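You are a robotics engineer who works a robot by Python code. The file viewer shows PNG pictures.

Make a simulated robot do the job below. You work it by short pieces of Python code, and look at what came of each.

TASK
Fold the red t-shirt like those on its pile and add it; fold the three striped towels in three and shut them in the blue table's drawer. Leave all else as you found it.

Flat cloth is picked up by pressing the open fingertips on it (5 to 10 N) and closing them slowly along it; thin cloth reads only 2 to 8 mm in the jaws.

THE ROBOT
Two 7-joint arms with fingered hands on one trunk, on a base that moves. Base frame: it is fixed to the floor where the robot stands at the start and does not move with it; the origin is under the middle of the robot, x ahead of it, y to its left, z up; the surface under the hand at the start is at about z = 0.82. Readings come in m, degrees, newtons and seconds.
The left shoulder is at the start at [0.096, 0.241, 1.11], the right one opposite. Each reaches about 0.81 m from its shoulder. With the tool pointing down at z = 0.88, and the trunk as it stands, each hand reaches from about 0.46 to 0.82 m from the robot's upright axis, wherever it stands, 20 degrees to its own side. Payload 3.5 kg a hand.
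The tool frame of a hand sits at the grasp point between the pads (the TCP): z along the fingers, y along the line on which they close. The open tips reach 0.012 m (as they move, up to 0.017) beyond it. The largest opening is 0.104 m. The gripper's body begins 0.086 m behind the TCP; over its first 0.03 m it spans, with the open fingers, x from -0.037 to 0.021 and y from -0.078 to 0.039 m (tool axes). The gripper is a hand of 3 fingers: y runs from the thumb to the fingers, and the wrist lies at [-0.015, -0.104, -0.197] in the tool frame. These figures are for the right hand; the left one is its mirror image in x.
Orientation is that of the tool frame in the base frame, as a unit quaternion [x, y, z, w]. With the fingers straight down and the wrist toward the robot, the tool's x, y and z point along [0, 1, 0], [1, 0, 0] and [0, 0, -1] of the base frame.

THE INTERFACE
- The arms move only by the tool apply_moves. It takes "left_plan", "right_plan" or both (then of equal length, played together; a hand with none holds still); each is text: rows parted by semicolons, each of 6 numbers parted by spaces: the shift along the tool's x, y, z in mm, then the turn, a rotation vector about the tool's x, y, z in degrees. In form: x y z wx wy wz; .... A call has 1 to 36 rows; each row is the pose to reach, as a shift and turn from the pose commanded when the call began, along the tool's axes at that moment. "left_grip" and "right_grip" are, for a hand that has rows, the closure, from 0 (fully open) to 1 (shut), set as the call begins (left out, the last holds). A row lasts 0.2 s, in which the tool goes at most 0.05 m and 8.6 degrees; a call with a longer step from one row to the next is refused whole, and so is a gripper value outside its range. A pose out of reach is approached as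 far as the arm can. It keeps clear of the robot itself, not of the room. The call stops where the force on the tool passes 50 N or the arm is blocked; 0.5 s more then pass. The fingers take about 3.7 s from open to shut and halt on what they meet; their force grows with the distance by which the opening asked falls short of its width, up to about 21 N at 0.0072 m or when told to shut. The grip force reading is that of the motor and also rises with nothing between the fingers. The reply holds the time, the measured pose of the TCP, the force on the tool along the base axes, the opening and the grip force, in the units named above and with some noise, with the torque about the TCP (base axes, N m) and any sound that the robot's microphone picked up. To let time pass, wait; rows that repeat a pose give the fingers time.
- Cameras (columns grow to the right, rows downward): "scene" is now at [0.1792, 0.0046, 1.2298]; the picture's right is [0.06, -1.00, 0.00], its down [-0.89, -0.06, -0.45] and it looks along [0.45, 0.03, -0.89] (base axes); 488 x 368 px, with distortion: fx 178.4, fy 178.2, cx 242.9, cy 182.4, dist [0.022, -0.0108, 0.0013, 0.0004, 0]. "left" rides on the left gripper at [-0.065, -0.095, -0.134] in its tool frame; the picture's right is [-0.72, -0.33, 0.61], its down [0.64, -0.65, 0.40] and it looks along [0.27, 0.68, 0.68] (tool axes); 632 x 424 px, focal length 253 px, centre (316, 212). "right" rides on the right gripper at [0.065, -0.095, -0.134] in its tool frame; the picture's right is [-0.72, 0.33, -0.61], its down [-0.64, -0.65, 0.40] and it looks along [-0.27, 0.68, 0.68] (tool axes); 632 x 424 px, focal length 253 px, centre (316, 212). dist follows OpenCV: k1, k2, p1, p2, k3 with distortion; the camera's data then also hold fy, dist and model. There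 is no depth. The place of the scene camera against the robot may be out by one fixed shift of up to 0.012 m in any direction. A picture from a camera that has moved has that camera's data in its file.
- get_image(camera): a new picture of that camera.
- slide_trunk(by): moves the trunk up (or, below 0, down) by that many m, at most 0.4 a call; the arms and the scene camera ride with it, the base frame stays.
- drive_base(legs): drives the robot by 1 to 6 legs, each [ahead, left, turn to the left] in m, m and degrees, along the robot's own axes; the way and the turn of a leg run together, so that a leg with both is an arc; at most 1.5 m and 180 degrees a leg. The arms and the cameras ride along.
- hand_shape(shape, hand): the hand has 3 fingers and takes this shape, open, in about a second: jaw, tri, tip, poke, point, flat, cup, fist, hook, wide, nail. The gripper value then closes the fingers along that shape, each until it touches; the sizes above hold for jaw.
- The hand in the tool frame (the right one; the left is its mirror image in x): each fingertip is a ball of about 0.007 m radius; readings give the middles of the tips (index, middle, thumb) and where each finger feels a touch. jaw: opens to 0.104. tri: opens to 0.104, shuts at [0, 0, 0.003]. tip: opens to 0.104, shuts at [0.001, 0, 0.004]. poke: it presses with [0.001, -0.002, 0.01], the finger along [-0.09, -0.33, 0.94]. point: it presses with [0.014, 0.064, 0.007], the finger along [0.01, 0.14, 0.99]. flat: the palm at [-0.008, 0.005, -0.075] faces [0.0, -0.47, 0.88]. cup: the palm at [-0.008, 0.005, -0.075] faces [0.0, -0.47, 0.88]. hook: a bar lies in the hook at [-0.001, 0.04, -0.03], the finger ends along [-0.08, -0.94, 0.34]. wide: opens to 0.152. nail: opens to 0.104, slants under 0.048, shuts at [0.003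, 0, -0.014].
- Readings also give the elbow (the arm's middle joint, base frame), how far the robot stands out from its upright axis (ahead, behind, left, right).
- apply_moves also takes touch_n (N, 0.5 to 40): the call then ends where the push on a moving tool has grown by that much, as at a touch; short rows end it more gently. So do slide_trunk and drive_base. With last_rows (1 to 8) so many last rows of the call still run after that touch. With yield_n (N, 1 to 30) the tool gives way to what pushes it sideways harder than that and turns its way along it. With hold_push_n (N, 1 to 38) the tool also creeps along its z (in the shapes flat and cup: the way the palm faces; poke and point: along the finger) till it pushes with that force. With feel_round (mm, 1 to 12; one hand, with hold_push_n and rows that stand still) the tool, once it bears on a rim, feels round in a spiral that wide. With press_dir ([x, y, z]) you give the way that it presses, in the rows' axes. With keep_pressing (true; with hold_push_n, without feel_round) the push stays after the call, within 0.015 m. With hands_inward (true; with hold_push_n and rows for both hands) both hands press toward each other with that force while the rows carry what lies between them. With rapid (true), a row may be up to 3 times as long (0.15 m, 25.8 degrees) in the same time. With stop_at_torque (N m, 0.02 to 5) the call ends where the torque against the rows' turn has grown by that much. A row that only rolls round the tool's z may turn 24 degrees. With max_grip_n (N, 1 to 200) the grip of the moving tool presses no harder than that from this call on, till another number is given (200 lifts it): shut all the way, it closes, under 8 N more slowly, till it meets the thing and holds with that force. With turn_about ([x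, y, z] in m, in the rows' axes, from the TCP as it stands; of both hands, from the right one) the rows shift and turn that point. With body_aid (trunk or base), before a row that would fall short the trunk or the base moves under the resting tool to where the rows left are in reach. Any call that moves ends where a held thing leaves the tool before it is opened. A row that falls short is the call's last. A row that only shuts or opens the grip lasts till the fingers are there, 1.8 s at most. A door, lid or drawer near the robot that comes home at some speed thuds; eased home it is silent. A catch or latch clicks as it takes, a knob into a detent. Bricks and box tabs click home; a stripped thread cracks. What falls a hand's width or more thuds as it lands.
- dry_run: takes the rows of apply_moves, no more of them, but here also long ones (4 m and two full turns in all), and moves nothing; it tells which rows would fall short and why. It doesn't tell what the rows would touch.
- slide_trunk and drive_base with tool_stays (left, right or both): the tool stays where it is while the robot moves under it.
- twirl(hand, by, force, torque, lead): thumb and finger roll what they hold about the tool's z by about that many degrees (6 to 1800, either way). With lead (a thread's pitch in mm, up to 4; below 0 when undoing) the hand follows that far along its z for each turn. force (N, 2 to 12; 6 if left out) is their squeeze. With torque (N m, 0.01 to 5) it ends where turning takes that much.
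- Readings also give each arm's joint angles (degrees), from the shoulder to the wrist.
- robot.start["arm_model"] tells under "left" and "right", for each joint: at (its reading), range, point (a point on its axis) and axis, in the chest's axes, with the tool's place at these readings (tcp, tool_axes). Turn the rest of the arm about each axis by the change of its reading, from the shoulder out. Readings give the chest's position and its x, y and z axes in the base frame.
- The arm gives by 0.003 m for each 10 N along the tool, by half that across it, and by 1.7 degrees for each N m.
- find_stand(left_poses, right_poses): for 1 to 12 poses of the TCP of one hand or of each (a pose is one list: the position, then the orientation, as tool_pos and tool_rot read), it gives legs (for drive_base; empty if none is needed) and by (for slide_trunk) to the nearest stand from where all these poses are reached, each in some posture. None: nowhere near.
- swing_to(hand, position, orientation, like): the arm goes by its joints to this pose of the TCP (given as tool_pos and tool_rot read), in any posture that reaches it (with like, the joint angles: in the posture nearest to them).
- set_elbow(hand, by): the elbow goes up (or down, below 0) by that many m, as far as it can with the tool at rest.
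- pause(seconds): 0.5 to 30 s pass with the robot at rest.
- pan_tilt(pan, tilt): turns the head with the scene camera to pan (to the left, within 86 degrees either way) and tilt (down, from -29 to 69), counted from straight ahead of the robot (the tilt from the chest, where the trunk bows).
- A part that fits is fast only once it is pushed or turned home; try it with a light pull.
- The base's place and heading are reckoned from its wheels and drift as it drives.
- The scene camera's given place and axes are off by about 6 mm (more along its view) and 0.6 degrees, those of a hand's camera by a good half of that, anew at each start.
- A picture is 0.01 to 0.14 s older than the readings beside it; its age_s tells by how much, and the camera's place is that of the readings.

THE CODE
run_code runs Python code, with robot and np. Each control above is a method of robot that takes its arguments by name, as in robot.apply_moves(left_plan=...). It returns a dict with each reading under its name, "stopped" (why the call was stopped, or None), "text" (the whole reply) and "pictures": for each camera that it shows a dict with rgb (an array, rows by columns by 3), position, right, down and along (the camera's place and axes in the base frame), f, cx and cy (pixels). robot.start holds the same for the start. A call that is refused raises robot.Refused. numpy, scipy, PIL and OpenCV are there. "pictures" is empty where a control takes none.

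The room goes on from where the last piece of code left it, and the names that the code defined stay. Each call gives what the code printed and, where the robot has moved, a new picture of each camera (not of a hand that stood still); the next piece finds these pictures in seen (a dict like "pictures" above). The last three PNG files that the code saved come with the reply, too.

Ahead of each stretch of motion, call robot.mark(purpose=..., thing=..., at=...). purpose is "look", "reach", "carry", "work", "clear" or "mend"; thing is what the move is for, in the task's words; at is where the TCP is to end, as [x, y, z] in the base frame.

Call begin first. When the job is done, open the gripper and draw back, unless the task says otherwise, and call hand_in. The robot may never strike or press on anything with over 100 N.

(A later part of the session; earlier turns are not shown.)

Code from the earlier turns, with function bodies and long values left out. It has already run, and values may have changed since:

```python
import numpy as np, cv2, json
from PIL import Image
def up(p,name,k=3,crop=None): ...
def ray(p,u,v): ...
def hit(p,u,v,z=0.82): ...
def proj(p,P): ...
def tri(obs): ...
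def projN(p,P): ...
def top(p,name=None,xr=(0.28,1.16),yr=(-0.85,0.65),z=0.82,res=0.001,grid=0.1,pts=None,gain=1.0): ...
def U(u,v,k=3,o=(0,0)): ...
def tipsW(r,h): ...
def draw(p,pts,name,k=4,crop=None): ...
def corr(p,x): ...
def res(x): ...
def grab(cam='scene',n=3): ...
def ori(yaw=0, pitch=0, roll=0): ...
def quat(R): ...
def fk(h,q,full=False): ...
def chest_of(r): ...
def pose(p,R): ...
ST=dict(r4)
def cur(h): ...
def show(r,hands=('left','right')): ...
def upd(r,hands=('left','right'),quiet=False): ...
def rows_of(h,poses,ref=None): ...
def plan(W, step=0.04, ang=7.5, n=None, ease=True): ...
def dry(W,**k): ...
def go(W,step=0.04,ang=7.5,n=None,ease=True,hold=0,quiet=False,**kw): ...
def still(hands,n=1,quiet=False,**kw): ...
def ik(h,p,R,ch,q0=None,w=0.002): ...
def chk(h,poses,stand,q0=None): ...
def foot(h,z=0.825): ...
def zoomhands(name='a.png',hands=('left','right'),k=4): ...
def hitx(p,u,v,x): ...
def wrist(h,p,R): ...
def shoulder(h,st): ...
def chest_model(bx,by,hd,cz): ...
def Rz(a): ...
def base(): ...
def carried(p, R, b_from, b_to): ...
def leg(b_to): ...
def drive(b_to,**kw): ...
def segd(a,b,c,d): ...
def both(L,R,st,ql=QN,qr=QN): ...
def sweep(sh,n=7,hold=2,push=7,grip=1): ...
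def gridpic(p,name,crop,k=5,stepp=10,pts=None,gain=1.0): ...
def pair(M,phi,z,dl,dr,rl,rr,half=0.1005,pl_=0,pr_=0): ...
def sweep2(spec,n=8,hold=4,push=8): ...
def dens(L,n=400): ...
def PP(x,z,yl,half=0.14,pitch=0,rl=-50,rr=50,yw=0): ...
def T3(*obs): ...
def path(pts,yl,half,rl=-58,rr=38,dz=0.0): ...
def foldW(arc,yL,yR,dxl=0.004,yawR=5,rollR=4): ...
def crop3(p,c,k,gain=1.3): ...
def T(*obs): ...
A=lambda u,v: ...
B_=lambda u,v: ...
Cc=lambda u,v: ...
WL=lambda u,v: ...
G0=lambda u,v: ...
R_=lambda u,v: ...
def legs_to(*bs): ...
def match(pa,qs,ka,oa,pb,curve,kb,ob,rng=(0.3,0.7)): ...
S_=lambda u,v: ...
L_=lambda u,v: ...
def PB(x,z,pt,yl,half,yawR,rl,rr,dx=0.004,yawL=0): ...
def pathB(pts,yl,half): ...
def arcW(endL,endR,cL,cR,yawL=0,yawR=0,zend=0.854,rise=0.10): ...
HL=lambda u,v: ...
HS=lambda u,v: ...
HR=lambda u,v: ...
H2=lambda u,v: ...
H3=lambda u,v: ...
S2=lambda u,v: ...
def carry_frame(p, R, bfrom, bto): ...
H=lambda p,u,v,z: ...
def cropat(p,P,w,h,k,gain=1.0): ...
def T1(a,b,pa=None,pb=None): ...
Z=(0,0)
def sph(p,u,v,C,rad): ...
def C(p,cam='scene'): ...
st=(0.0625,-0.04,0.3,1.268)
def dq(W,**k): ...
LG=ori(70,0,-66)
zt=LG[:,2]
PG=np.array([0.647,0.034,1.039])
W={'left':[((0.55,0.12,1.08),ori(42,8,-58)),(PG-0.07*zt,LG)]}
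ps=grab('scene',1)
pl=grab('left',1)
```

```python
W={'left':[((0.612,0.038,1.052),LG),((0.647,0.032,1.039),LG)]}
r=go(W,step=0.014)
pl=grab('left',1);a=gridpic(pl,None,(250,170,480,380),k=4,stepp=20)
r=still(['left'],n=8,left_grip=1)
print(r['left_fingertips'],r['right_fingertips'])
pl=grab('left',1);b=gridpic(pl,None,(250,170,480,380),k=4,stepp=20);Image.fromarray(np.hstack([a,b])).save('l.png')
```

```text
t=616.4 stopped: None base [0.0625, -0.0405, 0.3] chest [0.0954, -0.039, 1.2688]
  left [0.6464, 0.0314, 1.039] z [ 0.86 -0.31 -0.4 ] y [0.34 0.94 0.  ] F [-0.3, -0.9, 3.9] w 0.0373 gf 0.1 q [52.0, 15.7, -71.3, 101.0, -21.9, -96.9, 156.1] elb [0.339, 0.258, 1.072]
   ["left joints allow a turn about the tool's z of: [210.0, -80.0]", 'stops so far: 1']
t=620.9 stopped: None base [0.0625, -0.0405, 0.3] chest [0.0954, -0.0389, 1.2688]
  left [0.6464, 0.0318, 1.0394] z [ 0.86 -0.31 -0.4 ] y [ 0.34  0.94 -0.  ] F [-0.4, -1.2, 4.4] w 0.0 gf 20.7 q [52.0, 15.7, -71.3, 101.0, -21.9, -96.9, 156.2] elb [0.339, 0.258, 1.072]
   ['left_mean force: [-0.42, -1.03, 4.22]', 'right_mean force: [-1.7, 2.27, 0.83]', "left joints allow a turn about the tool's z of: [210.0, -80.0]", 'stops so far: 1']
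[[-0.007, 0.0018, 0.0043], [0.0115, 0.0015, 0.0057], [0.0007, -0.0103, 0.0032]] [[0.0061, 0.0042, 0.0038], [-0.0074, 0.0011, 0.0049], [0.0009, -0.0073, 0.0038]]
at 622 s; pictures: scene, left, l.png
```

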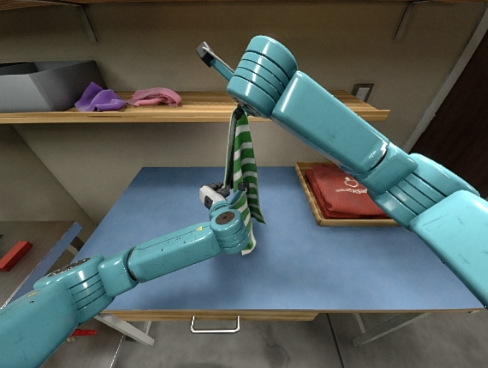

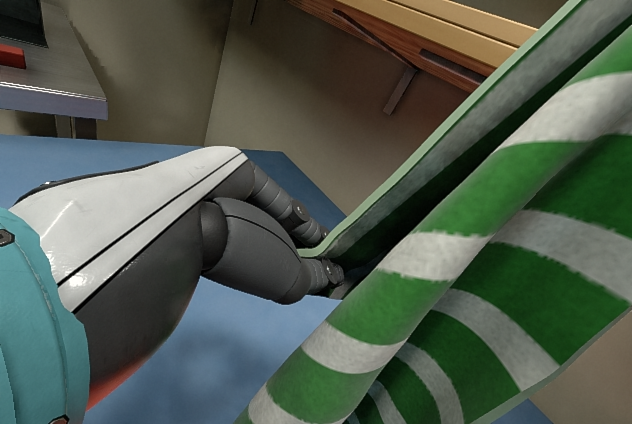

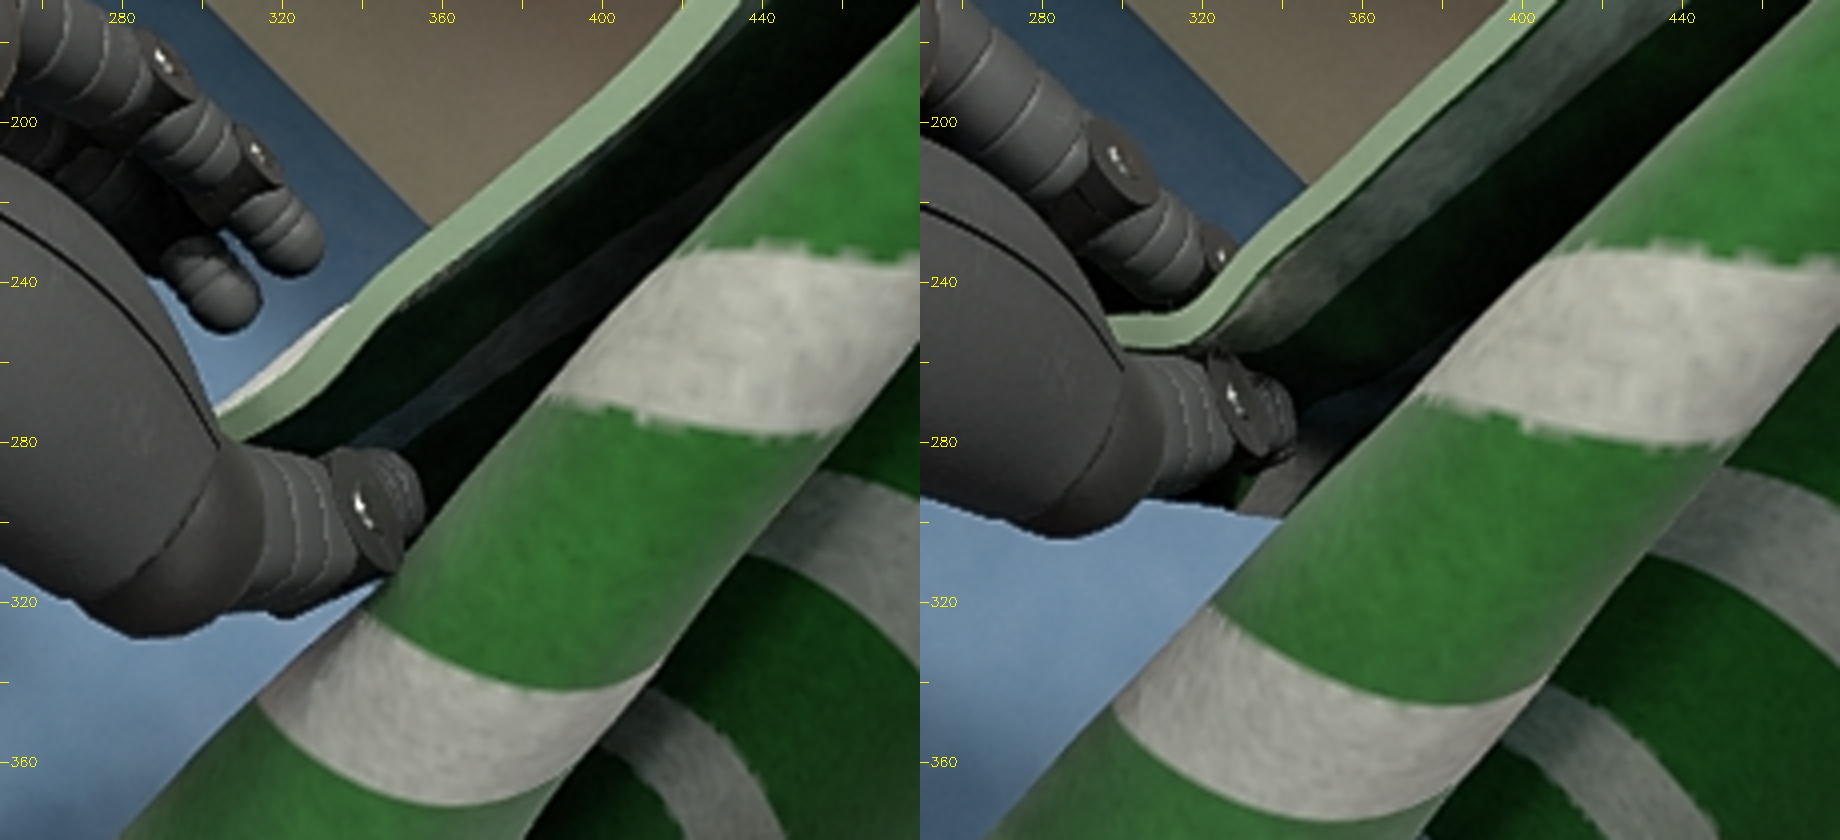

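```python
def keypts(h,p,R):
    m=1 if h=='right' else -1
    return np.array([p+R@np.array(q) for q in [(0.065*m,-0.095,-0.134),(-0.015*m,-0.104,-0.197),(0,-0.03,-0.10),(0,0.035,-0.05),(0.03*m,-0.095,-0.16)]])
def mind(W,**k):
    o=plan(W,k.get('step',0.04),k.get('ang',7.5),None,True);best=(9,)
    for i,((pa,Ra),(pb,Rb)) in enumerate(zip(o['left'],o['right'])):
        A=keypts('left',pa,Ra);B=keypts('right',pb,Rb);D=np.linalg.norm(A[:,None]-B[None],axis=2);j=np.unravel_index(D.argmin(),D.shape)
        if D.min()<best[0]: best=(round(D.min(),3),i,j)
    sep=[np.linalg.norm(a[0]-b[0]) for a,b in zip(o['left'],o['right'])]
    return best,round(min(sep),3),round(max(sep),3)
YL=-0.07
W={'left':[],'right':[]}
for f,c,ang_,sep,oL,oR in [(0.3,(0.66,-0.025,1.175),38,0.222,ori(50,4,-48),ori(-27,11,50)),(0.65,(0.675,-0.05,1.225),66,0.222,ori(24,10,-26),ori(-12,14,56)),(1,(0.70,YL,1.265),90,0.228,ori(0,18,-8),ori(0,18,60))]:
    dv=np.array([-0.05*(1-f),np.sin(np.radians(ang_)),-np.cos(np.radians(ang_))]);dv/=np.linalg.norm(dv)
    W['left'].append((np.array(c)+dv*sep/2,oL));W['right'].append((np.array(c)-dv*sep/2,oR))
WS=W
print(dq(WS),mind(WS))
lay1=[(0.675,1.226,20),(0.60,1.176,22),(0.51,1.082,20),(0.45,1.012,12)]
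lay2=[(0.43,0.975,5),(0.435,0.94,-3),(0.475,0.90,-12),(0.515,0.872,-18),(0.535,0.857,-20)]
W1=path(lay1,YL,0.114,rl=-8,rr=60);W2=path(lay2,YL,0.114,rl=-8,rr=55)
WA={h:WS[h]+W1[h]+W2[h] for h in WS}
print(dq(WA,step=0.045),mind(WA))
for h in WA: chk(h,WA[h],st,ST[h+'_joint angles'])
```

```text
every row is in reach ((np.float64(0.175), 2, (np.int64(0), np.int64(2))), np.float64(0.221), np.float64(0.229))
every row is in reach ((np.float64(0.175), 1, (np.int64(0), np.int64(2))), np.float64(0.221), np.float64(0.229))
left [0.656 0.043 1.088] err 0.0 [ 64  26 -65 110   6 -91 129] elb [0.36 0.31 1.13] wr [0.46 0.06 1.2 ]
left [0.673 0.051 1.18 ] err 0.0 [ 82  27 -60 101  35 -88  89] elb [0.39 0.31 1.22] wr [0.51 0.09 1.33]
left [0.7   0.044 1.265] err 0.0 [ 96  22 -61  86  45 -82  56] elb [0.41 0.29 1.28] wr [0.54 0.09 1.42]
left [0.675 0.044 1.226] err 0.0 [ 90  26 -62  98  40 -83  63] elb [0.4  0.31 1.25] wr [0.51 0.09 1.37]
left [0.6   0.044 1.176] err 0.0 [ 82  33 -65 121  32 -91  74] elb [0.38 0.34 1.22] wr [0.43 0.09 1.32]
left [0.51  0.044 1.082] err 0.0 [ 70  36 -74 139  18 -98  86] elb [0.35 0.36 1.16] wr [0.35 0.09 1.23]
left [0.45  0.044 1.012] err 4.4 [  66   36  -84  142   16 -100   94] elb [0.34 0.36 1.14] wr [0.31 0.08 1.18]
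left [0.43  0.044 0.975] err 0.0 [ 62  38 -86 141  17 -97  95] elb [0.33 0.36 1.13] wr [0.31 0.09 1.16]
left [0.435 0.044 0.94 ] err 0.0 [ 61  38 -85 134  24 -90  93] elb [0.33 0.37 1.12] wr [0.34 0.09 1.14]
left [0.475 0.044 0.9  ] err 0.0 [ 61  36 -82 117  36 -80  84] elb [0.33 0.35 1.12] wr [0.41 0.09 1.11]
left [0.515 0.044 0.872] err 0.0 [ 62  31 -81 100  45 -73  74] elb [0.35 0.33 1.12] wr [0.48 0.09 1.09]
left [0.535 0.044 0.857] err 0.0 [ 62  28 -80  92  48 -71  69] elb [0.35 0.32 1.12] wr [0.5  0.09 1.07]
right [ 0.664 -0.093  1.262] err 0.0 [ 77  26 -48 109  29 -82  99] elb [ 0.39 -0.39  1.19] wr [ 0.48 -0.18  1.36]
right [ 0.677 -0.151  1.27 ] err 0.0 [ 69  38 -38 103  53 -57  75] elb [ 0.35 -0.45  1.18] wr [ 0.52 -0.29  1.34]
right [ 0.7   -0.184  1.265] err 0.0 [ 65  34 -27  86  79 -52  37] elb [ 0.35 -0.44  1.16] wr [ 0.57 -0.36  1.31]
right [ 0.675 -0.184  1.226] err 0.0 [ 56  38 -25  95  78 -47  37] elb [ 0.33 -0.45  1.13] wr [ 0.55 -0.36  1.27]
right [ 0.6   -0.184  1.176] err 0.0 [ 36  45 -19 114  73 -39  42] elb [ 0.25 -0.49  1.09] wr [ 0.47 -0.36  1.22]
right [ 0.51  -0.184  1.082] err 0.0 [  6  50 -12 127  69 -27  38] elb [ 0.15 -0.51  1.07] wr [ 0.38 -0.36  1.13]
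right [ 0.45  -0.184  1.012] err 0.0 [-10  52 -11 130  68 -21  36] elb [ 0.09 -0.51  1.07] wr [ 0.33 -0.36  1.07]
right [ 0.43  -0.184  0.975] err 0.0 [-14  48  -9 132  58 -31  43] elb [ 0.08 -0.5   1.06] wr [ 0.32 -0.35  1.07]
right [ 0.435 -0.184  0.94 ] err 0.0 [ -9  47 -14 126  61 -35  44] elb [ 0.09 -0.5   1.05] wr [ 0.34 -0.35  1.05]
right [ 0.475 -0.184  0.9  ] err 0.0 [  4  42 -20 111  67 -43  42] elb [ 0.14 -0.47  1.03] wr [ 0.39 -0.35  1.02]
right [ 0.515 -0.184  0.872] err 0.0 [ 15  37 -24  97  71 -49  38] elb [ 0.18 -0.45  1.02] wr [ 0.45 -0.35  1.  ]
right [ 0.535 -0.184  0.857] err 0.0 [ 19  34 -26  89  73 -50  34] elb [ 0.21 -0.44  1.02] wr [ 0.47 -0.35  0.99]
at 622 s; pictures: scene
```

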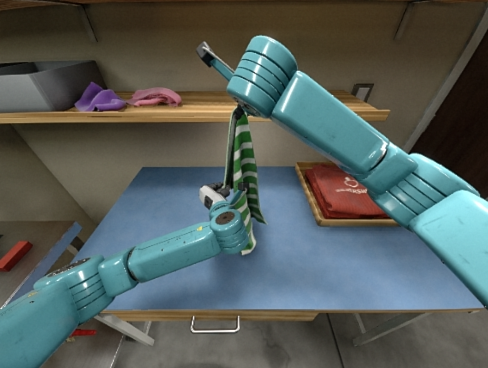

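```python
robot.mark(purpose='work',thing='green striped towel',at=[0.70,0.044,1.265])
r=go(WS,step=0.02,ang=5,hold=1)
print(r['left_fingertips'],r['right_fingertips'])
ps=grab('scene',1);gridpic(ps,'s.png',(170,90,340,270),k=6)
```

```text
t=625.9 stopped: None base [0.0625, -0.0404, 0.3] chest [0.0953, -0.0388, 1.2689]
  left [0.701, 0.0424, 1.2648] z [ 0.3  -0.14 -0.94] y [ 0.95 -0.    0.31] F [-0.1, -0.7, 0.4] w 0.0 gf 21.5 q [94.5, 20.8, -60.0, 84.4, 44.0, -82.4, 54.7] elb [0.405, 0.287, 1.28]
  right [0.7, -0.1838, 1.2652] z [ 0.15  0.87 -0.47] y [ 0.95 -0.    0.31] F [-0.9, 2.7, 1.2] w 0.0 gf 20.8 q [68.2, 38.7, -35.6, 84.6, 85.3, -46.2, 37.2] elb [0.347, -0.454, 1.179]
   ["left joints allow a turn about the tool's z of: [90.0, -80.0]", "right joints allow a turn about the tool's z of: [110.0, -70.0]", 'stops so far: 1']
[[-0.007, 0.0018, 0.0043], [0.0118, 0.0008, 0.0034], [0.0007, -0.0103, 0.0032]] [[0.0062, 0.0034, 0.0051], [-0.0074, 0.0011, 0.0049], [0.0013, -0.0071, 0.0048]]
at 627 s; pictures: scene, right, left, s.png
```

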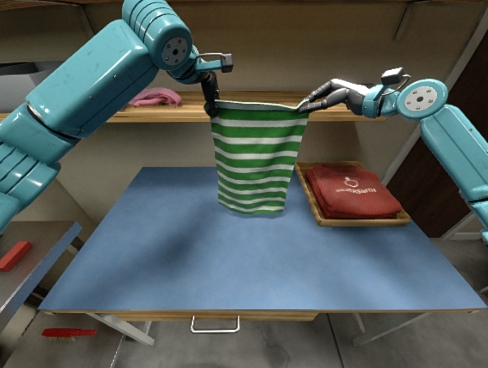

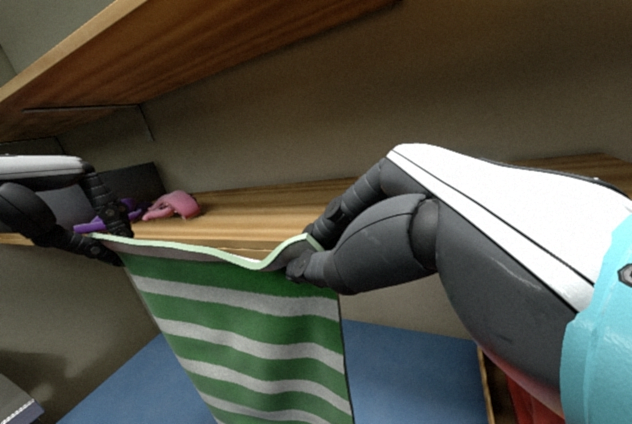

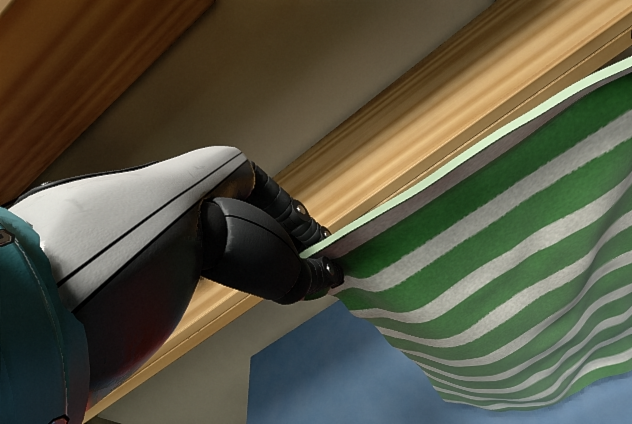

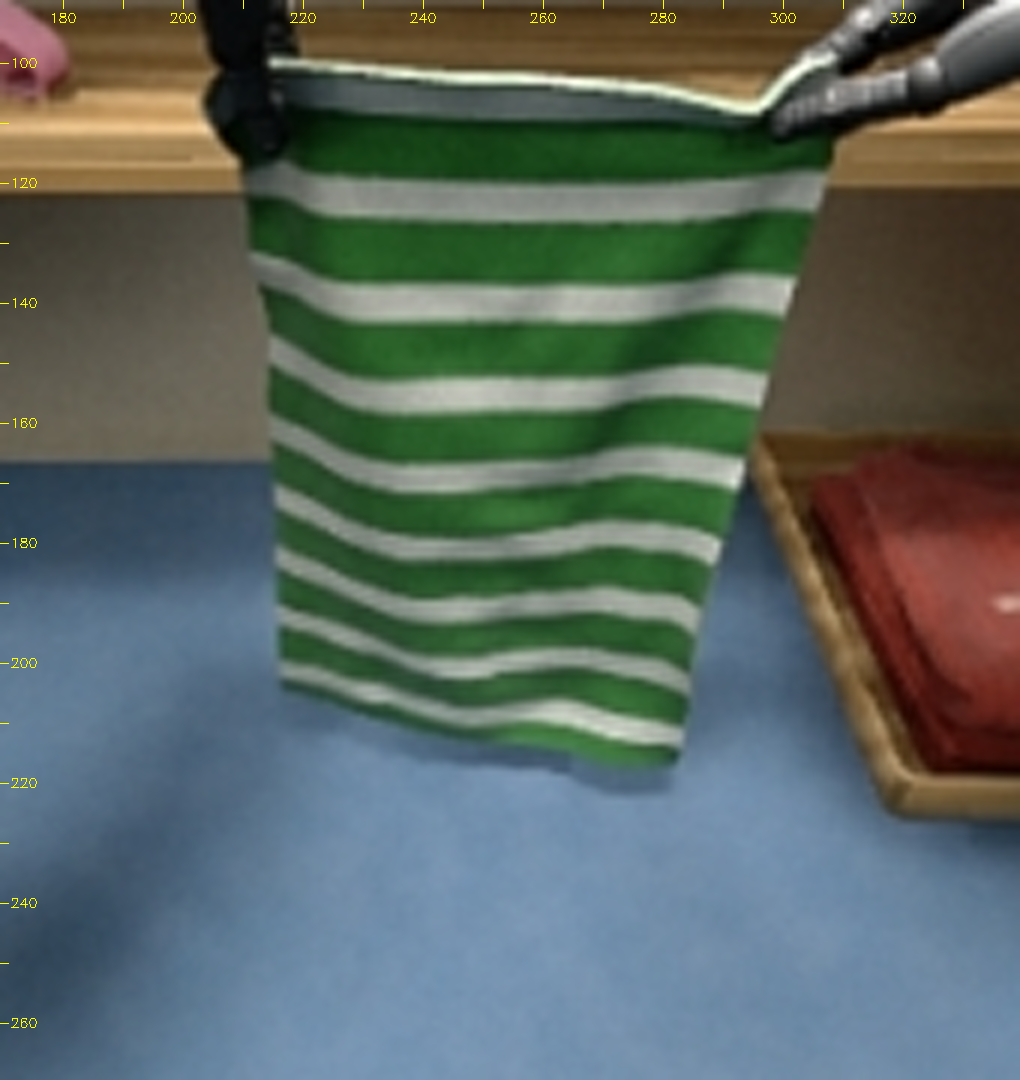

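```python
robot.mark(purpose='work',thing='green striped towel',at=[0.45,0.044,1.012])
W1=path(lay1,YL,0.1135,rl=-8,rr=60)
r=go(W1,step=0.028,ang=5)
print(r['left_fingertips'],r['right_fingertips'])
ps=grab('scene',2);gridpic(ps,'s.png',(150,150,360,300),k=6)
top(ps,'t.png',xr=(0.45,0.85),yr=(-0.3,0.2),z=0.824,res=0.0005,grid=0.05)
```

```text
t=630.6 stopped: None base [0.0625, -0.0404, 0.3] chest [0.0956, -0.0389, 1.2678]
  left [0.4492, 0.0438, 1.012] z [ 0.2  -0.14 -0.97] y [0.98 0.   0.2 ] F [0.2, -1.0, 1.1] w 0.0 gf 21.0 q [61.1, 36.8, -80.8, 142.7, 13.9, -100.2, 91.3] elb [0.332, 0.36, 1.127]
  right [0.4502, -0.1843, 1.0115] z [ 0.1   0.86 -0.49] y [0.98 0.   0.21] F [-0.3, 3.0, 1.7] w 0.0 gf 21.1 q [-4.7, 62.5, -22.0, 129.7, 53.9, -11.1, 56.1] elb [0.119, -0.542, 1.115]
   ["left joints allow a turn about the tool's z of: [280.0, -20.0]", "right joints allow a turn about the tool's z of: [130.0, -330.0]", 'stops so far: 1']
[[-0.007, 0.0018, 0.0043], [0.0118, 0.0008, 0.0034], [0.0007, -0.0103, 0.0032]] [[0.0062, 0.0034, 0.0051], [-0.0074, 0.0011, 0.0049], [0.0013, -0.0071, 0.0048]]
at 631 s; pictures: scene, right, left, s.png, t.png
```

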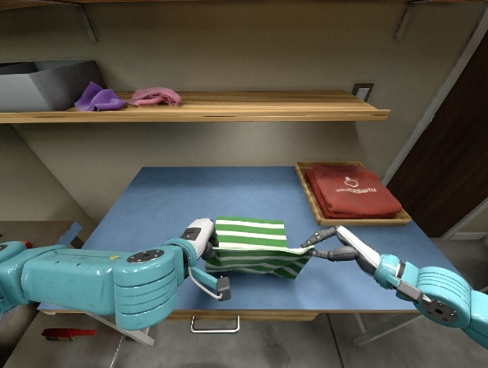

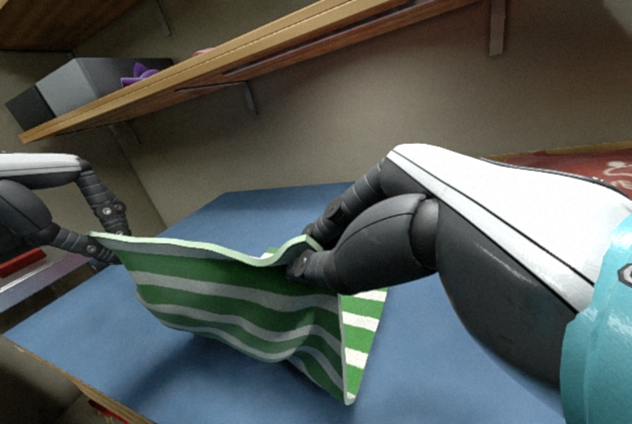

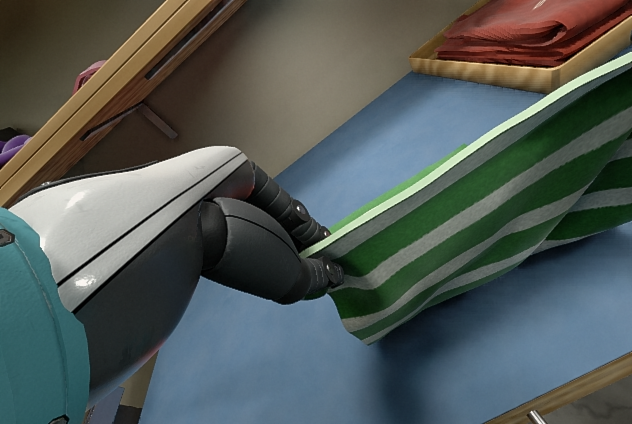

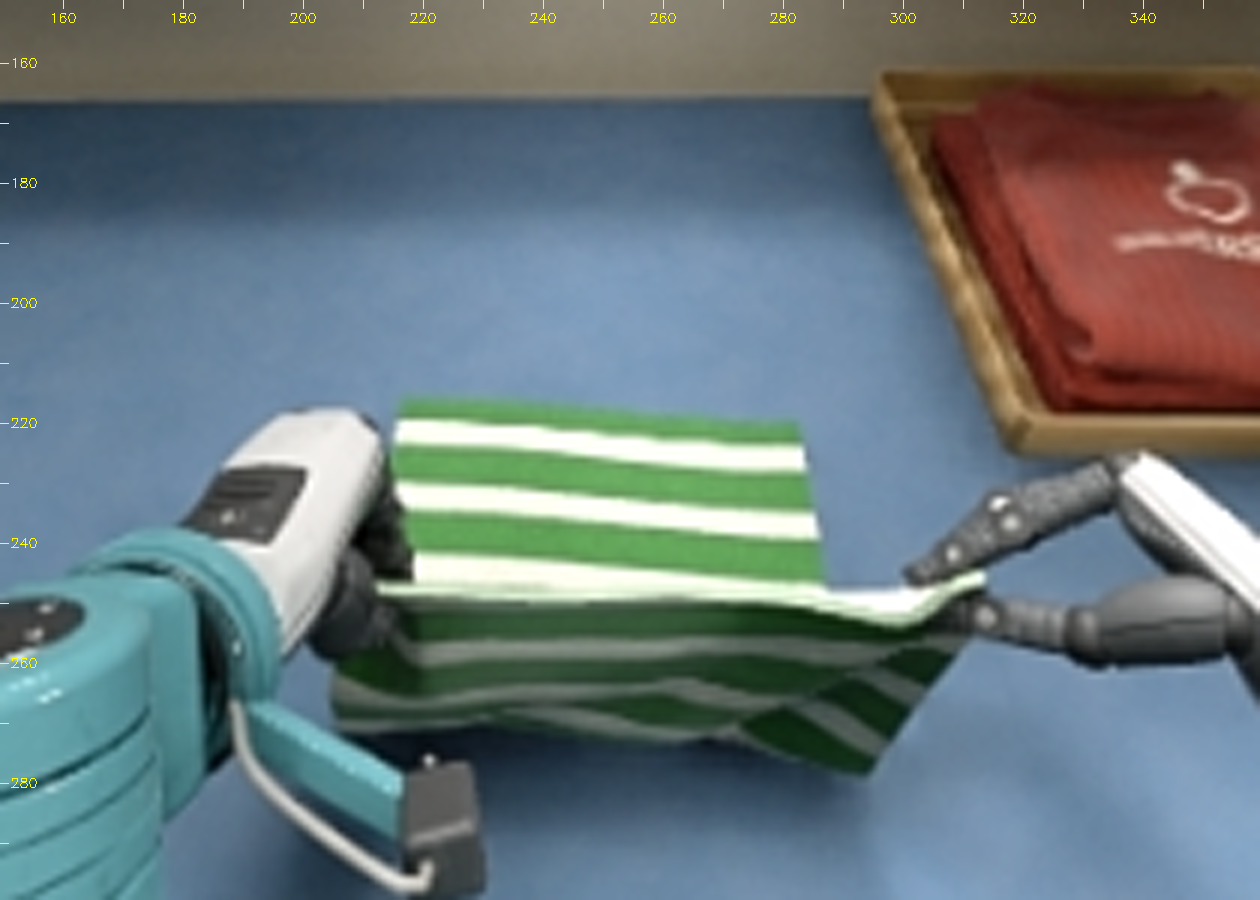

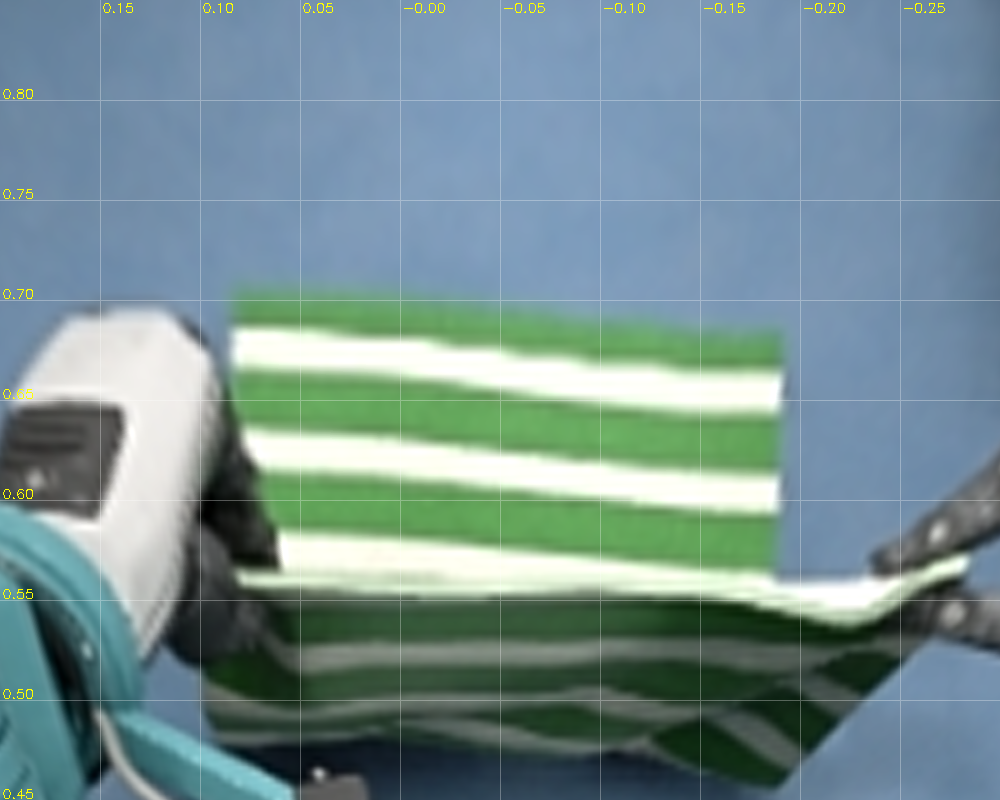

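```python
def pair(x,y,z,pt,yaw,half,rl,rr):
    e=np.array([-np.sin(np.radians(yaw)),np.cos(np.radians(yaw)),0]);c=np.array([x,y,z])
    return (c+half*e,ori(yaw,pt,rl)),(c-half*e,ori(yaw,pt,rr))
W={'left':[],'right':[]}
for x,y,z,pt,yw in [(0.43,-0.050,0.975,5,-3),(0.43,-0.034,0.94,-3,-4.8),(0.465,-0.034,0.90,-12,-4.8),(0.498,-0.037,0.872,-18,-4.8),(0.512,-0.038,0.857,-20,-4.8)]:
    a,b=pair(x,y,z,pt,yw,0.1135,-8,55);W['left'].append(a);W['right'].append(b)
t_=dq(W,step=0.018,ang=5);print(t_)
if 'every row is in reach' in t_:
    robot.mark(purpose='work',thing='green striped towel',at=[0.522,0.075,0.857])
    r=go(W,step=0.018,ang=5)
    print(r['left_fingertips'],r['right_fingertips'])
    ps=grab('scene',2);gridpic(ps,'s.png',(150,180,360,330),k=6)
    top(ps,'t.png',xr=(0.35,0.75),yr=(-0.3,0.2),z=0.83,res=0.0005,grid=0.05)
```

```text
every row is in reach
t=634.1 stopped: None base [0.0625, -0.0404, 0.3] chest [0.0953, -0.0389, 1.2685]
  left [0.5224, 0.0755, 0.8574] z [-0.35 -0.1  -0.93] y [ 0.94 -0.08 -0.34] F [-0.7, -0.4, 1.3] w 0.0 gf 21.2 q [60.5, 33.8, -79.9, 95.4, 49.6, -68.6, 62.2] elb [0.337, 0.347, 1.121]
  right [0.5027, -0.1508, 0.8572] z [-0.13  0.83 -0.54] y [ 0.94 -0.08 -0.34] F [-0.4, 1.3, 1.0] w 0.0 gf 20.8 q [14.0, 36.8, -32.4, 99.8, 60.7, -41.7, 53.0] elb [0.181, -0.448, 1.023]
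   ["left joints allow a turn about the tool's z of: [100.0, -110.0]", "right joints allow a turn about the tool's z of: [150.0, -10.0]", 'stops so far: 1']
[[-0.007, 0.0018, 0.0043], [0.0118, 0.0008, 0.0034], [0.0018, -0.0084, 0.003]] [[0.0062, 0.0034, 0.0051], [-0.0074, 0.0011, 0.0049], [0.0013, -0.0071, 0.0048]]
at 634 s; pictures: scene, right, left, s.png, t.png
```

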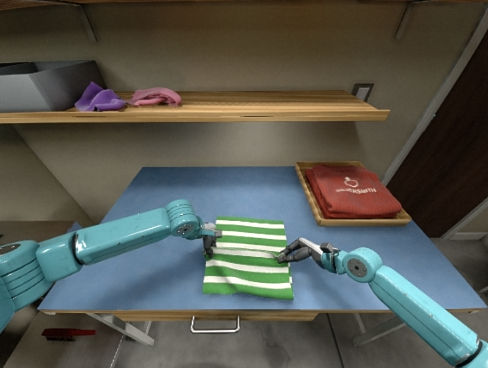

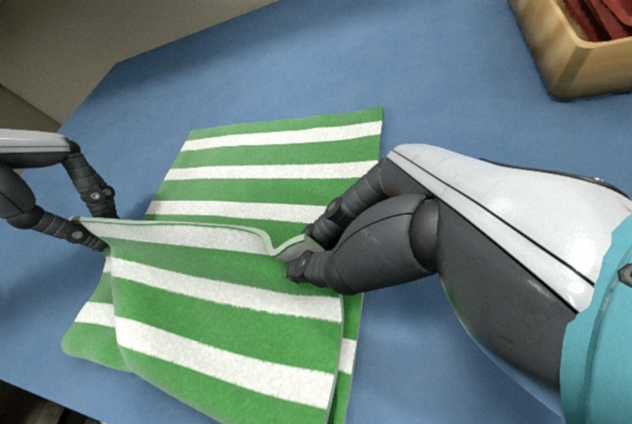

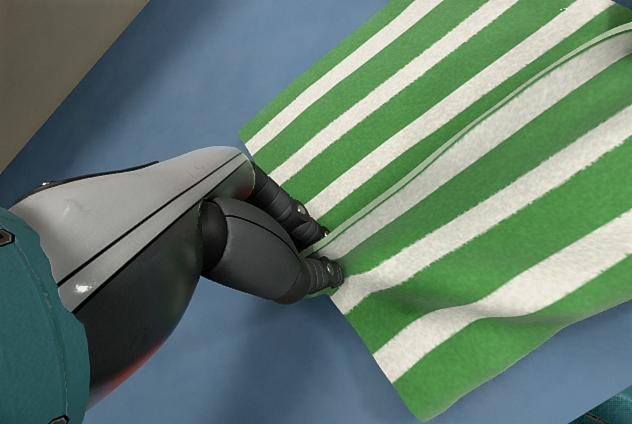

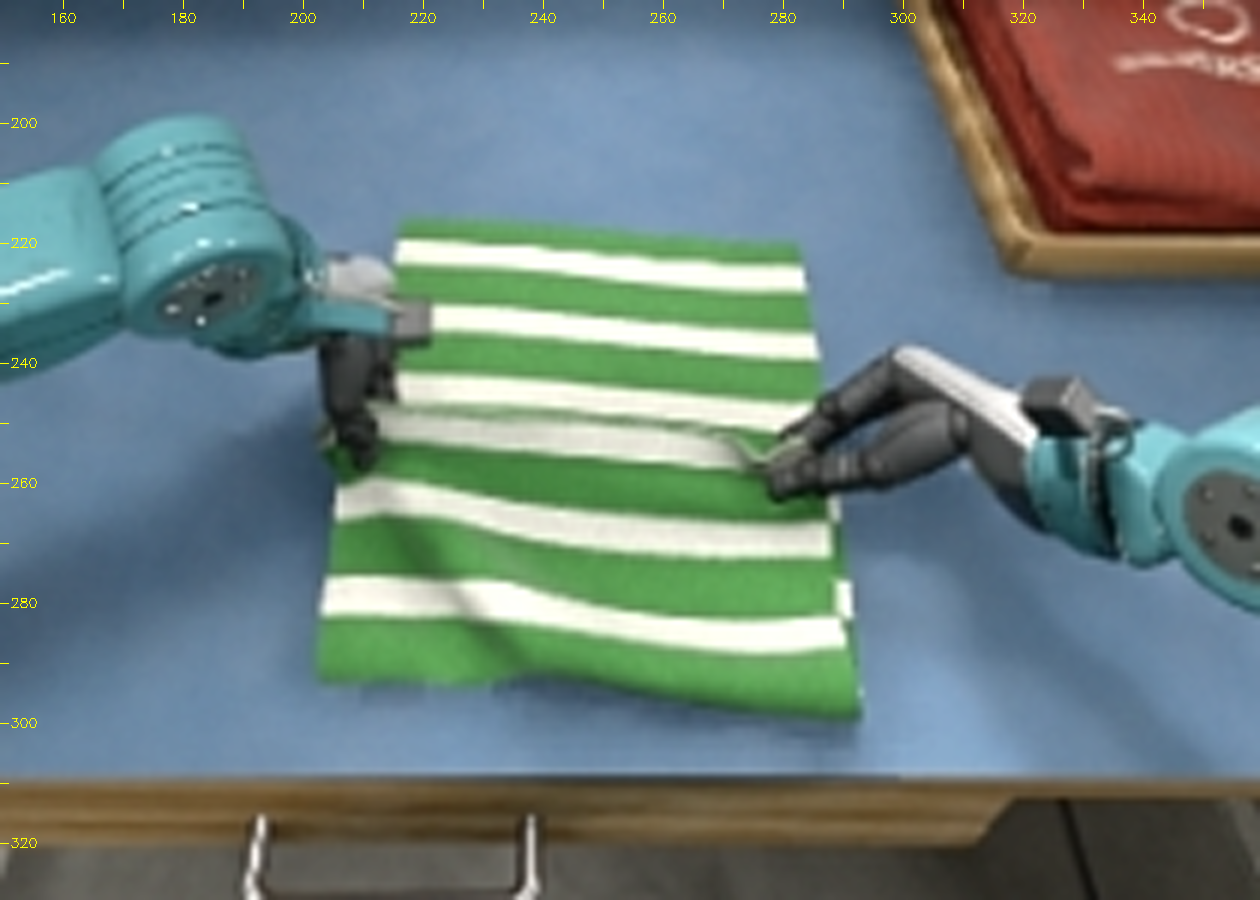

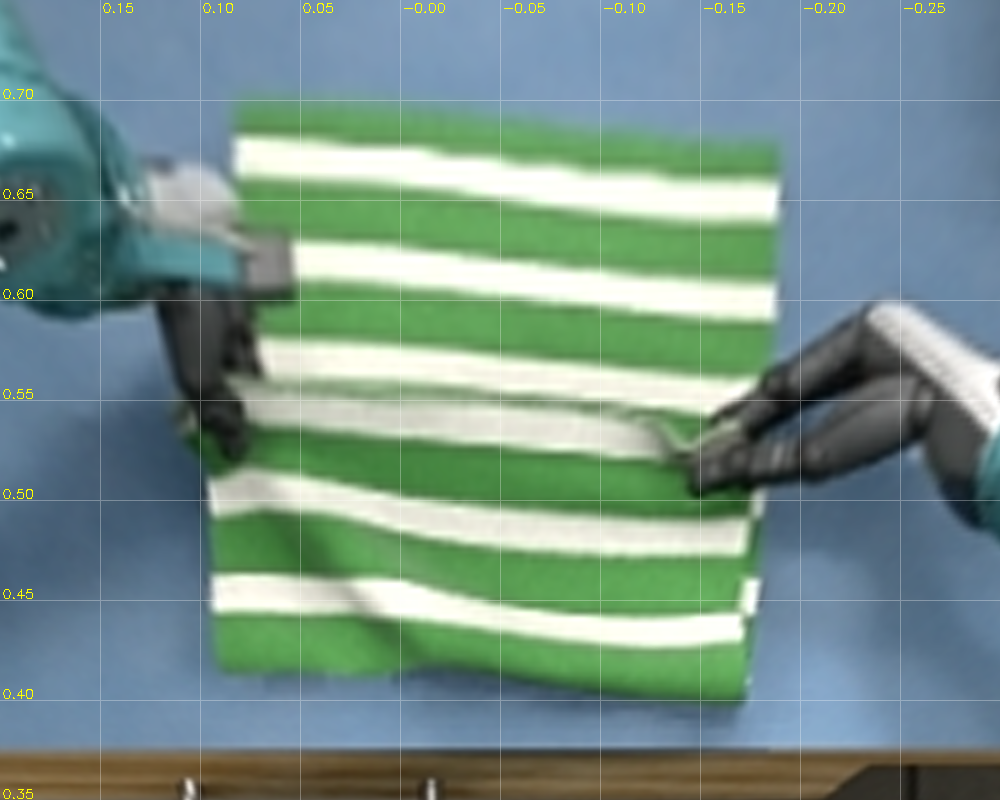

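```python
pL,RL=cur('left');pR,RR=cur('right')
r=go({'left':[(pL+[0.003,-0.007,-0.004],RL)],'right':[(pR+[0.002,-0.007,-0.004],RR)]},step=0.005)
robot.mark(purpose='clear',thing='green striped towel',at=[0.57,0.07,0.87])
pL,RL=cur('left');pR,RR=cur('right')
r=go({'left':[(pL+[0.004,0,0],RL)],'right':[(pR+[0.004,0,0],RR)]},n=4,ease=False,left_grip=0.78,right_grip=0.78)
W={'left':[(pL+[0.035,0.0,-0.002],RL),(pL+[0.07,0.0,0.018],ori(-4.8,-12,-4)),((0.665,0.064,0.885),ori(-4.8,0,0))],
   'right':[(pR+[0.035,-0.004,-0.002],RR),(pR+[0.07,-0.008,0.02],ori(-4.8,-14,40)),((0.645,-0.167,0.885),ori(-4.8,0,0))]}
t_=dq(W,step=0.02);print(t_)
if 'every row is in reach' in t_:
    r=go({h:W[h][:2] for h in W},step=0.02)
    robot.mark(purpose='reach',thing='green striped towel',at=[0.69,0.064,0.836])
    r=go({h:W[h][2:] for h in W},step=0.03,left_grip=0.6,right_grip=0.6)
    ps=grab('scene',2);pl=grab('left',2);pr=grab('right',2)
    top(ps,'t.png',xr=(0.35,0.75),yr=(-0.3,0.2),z=0.828,res=0.0005,grid=0.05)
    zoomhands('a.png')
```

```text
t=634.8 stopped: None base [0.0625, -0.0405, 0.3] chest [0.0954, -0.0391, 1.2685]
  left [0.5257, 0.0689, 0.8535] z [-0.35 -0.1  -0.93] y [ 0.94 -0.08 -0.34] F [-0.7, 0.0, 1.1] w 0.0 gf 21.4 q [60.4, 32.3, -80.0, 93.8, 49.2, -68.4, 62.2] elb [0.34, 0.34, 1.119]
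  right [0.505, -0.1572, 0.8535] z [-0.13  0.83 -0.54] y [ 0.94 -0.08 -0.34] F [0.1, 2.1, 1.2] w 0.0 gf 21.4 q [14.1, 37.2, -32.4, 98.5, 62.5, -41.0, 51.1] elb [0.182, -0.449, 1.025]
   ["left joints allow a turn about the tool's z of: [100.0, -100.0]", "right joints allow a turn about the tool's z of: [140.0, -10.0]", 'stops so far: 1']
t=636.7 stopped: None base [0.0625, -0.0405, 0.3] chest [0.0954, -0.0389, 1.2685]
  left [0.5293, 0.0689, 0.8533] z [-0.35 -0.1  -0.93] y [ 0.94 -0.08 -0.34] F [-0.4, 0.2, 0.9] w 0.0235 gf 0.0 q [60.6, 31.9, -79.9, 92.8, 49.5, -68.1, 61.6] elb [0.341, 0.338, 1.119]
  right [0.5085, -0.1576, 0.8533] z [-0.13  0.83 -0.54] y [ 0.94 -0.08 -0.34] F [-0.1, 1.9, 0.9] w 0.0246 gf 0.0 q [14.8, 37.0, -32.5, 97.8, 62.9, -41.3, 50.8] elb [0.185, -0.448, 1.025]
   ["left joints allow a turn about the tool's z of: [100.0, -100.0]", "right joints allow a turn about the tool's z of: [140.0, -10.0]", 'stops so far: 1']
every row is in reach
t=638.3 stopped: None base [0.0625, -0.0405, 0.3] chest [0.0954, -0.0389, 1.2685]
  left [0.5962, 0.0689, 0.8721] z [-0.21 -0.06 -0.98] y [ 0.98 -0.08 -0.2 ] F [-0.7, -0.1, 0.5] w 0.0235 gf 0.2 q [65.2, 27.3, -80.6, 84.0, 45.2, -64.9, 58.6] elb [0.361, 0.316, 1.132]
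  right [0.5756, -0.1656, 0.8736] z [-0.13  0.66 -0.74] y [ 0.97 -0.08 -0.24] F [-0.5, 0.7, 0.4] w 0.0246 gf 0.1 q [30.1, 33.3, -37.4, 91.6, 52.3, -52.2, 51.4] elb [0.25, -0.43, 1.04]
   ["left joints allow a turn about the tool's z of: [80.0, -90.0]", "right joints allow a turn about the tool's z of: [120.0, -90.0]", 'stops so far: 1']
t=640.1 stopped: None base [0.0625, -0.0405, 0.3] chest [0.0953, -0.0389, 1.269]
  left [0.6647, 0.0637, 0.8843] z [-0.01 -0.   -1.  ] y [ 1.   -0.09 -0.01] F [-0.3, -0.3, 0.2] w 0.0413 gf 0.2 q [66.8, 21.5, -80.7, 73.7, 34.9, -58.3, 57.8] elb [0.373, 0.287, 1.135]
  right [0.6449, -0.1669, 0.8848] z [-0.  0. -1.] y [ 1.   -0.09 -0.  ] F [0.1, 0.5, -0.4] w 0.041 gf 0.2 q [49.2, 20.2, -55.0, 82.4, 16.7, -73.5, 54.2] elb [0.332, -0.361, 1.071]
   ["left joints allow a turn about the tool's z of: [70.0, -70.0]", "right joints allow a turn about the tool's z of: [80.0, -90.0]", 'stops so far: 1']
at 640 s; pictures: scene, right, left, t.png, a.png
```

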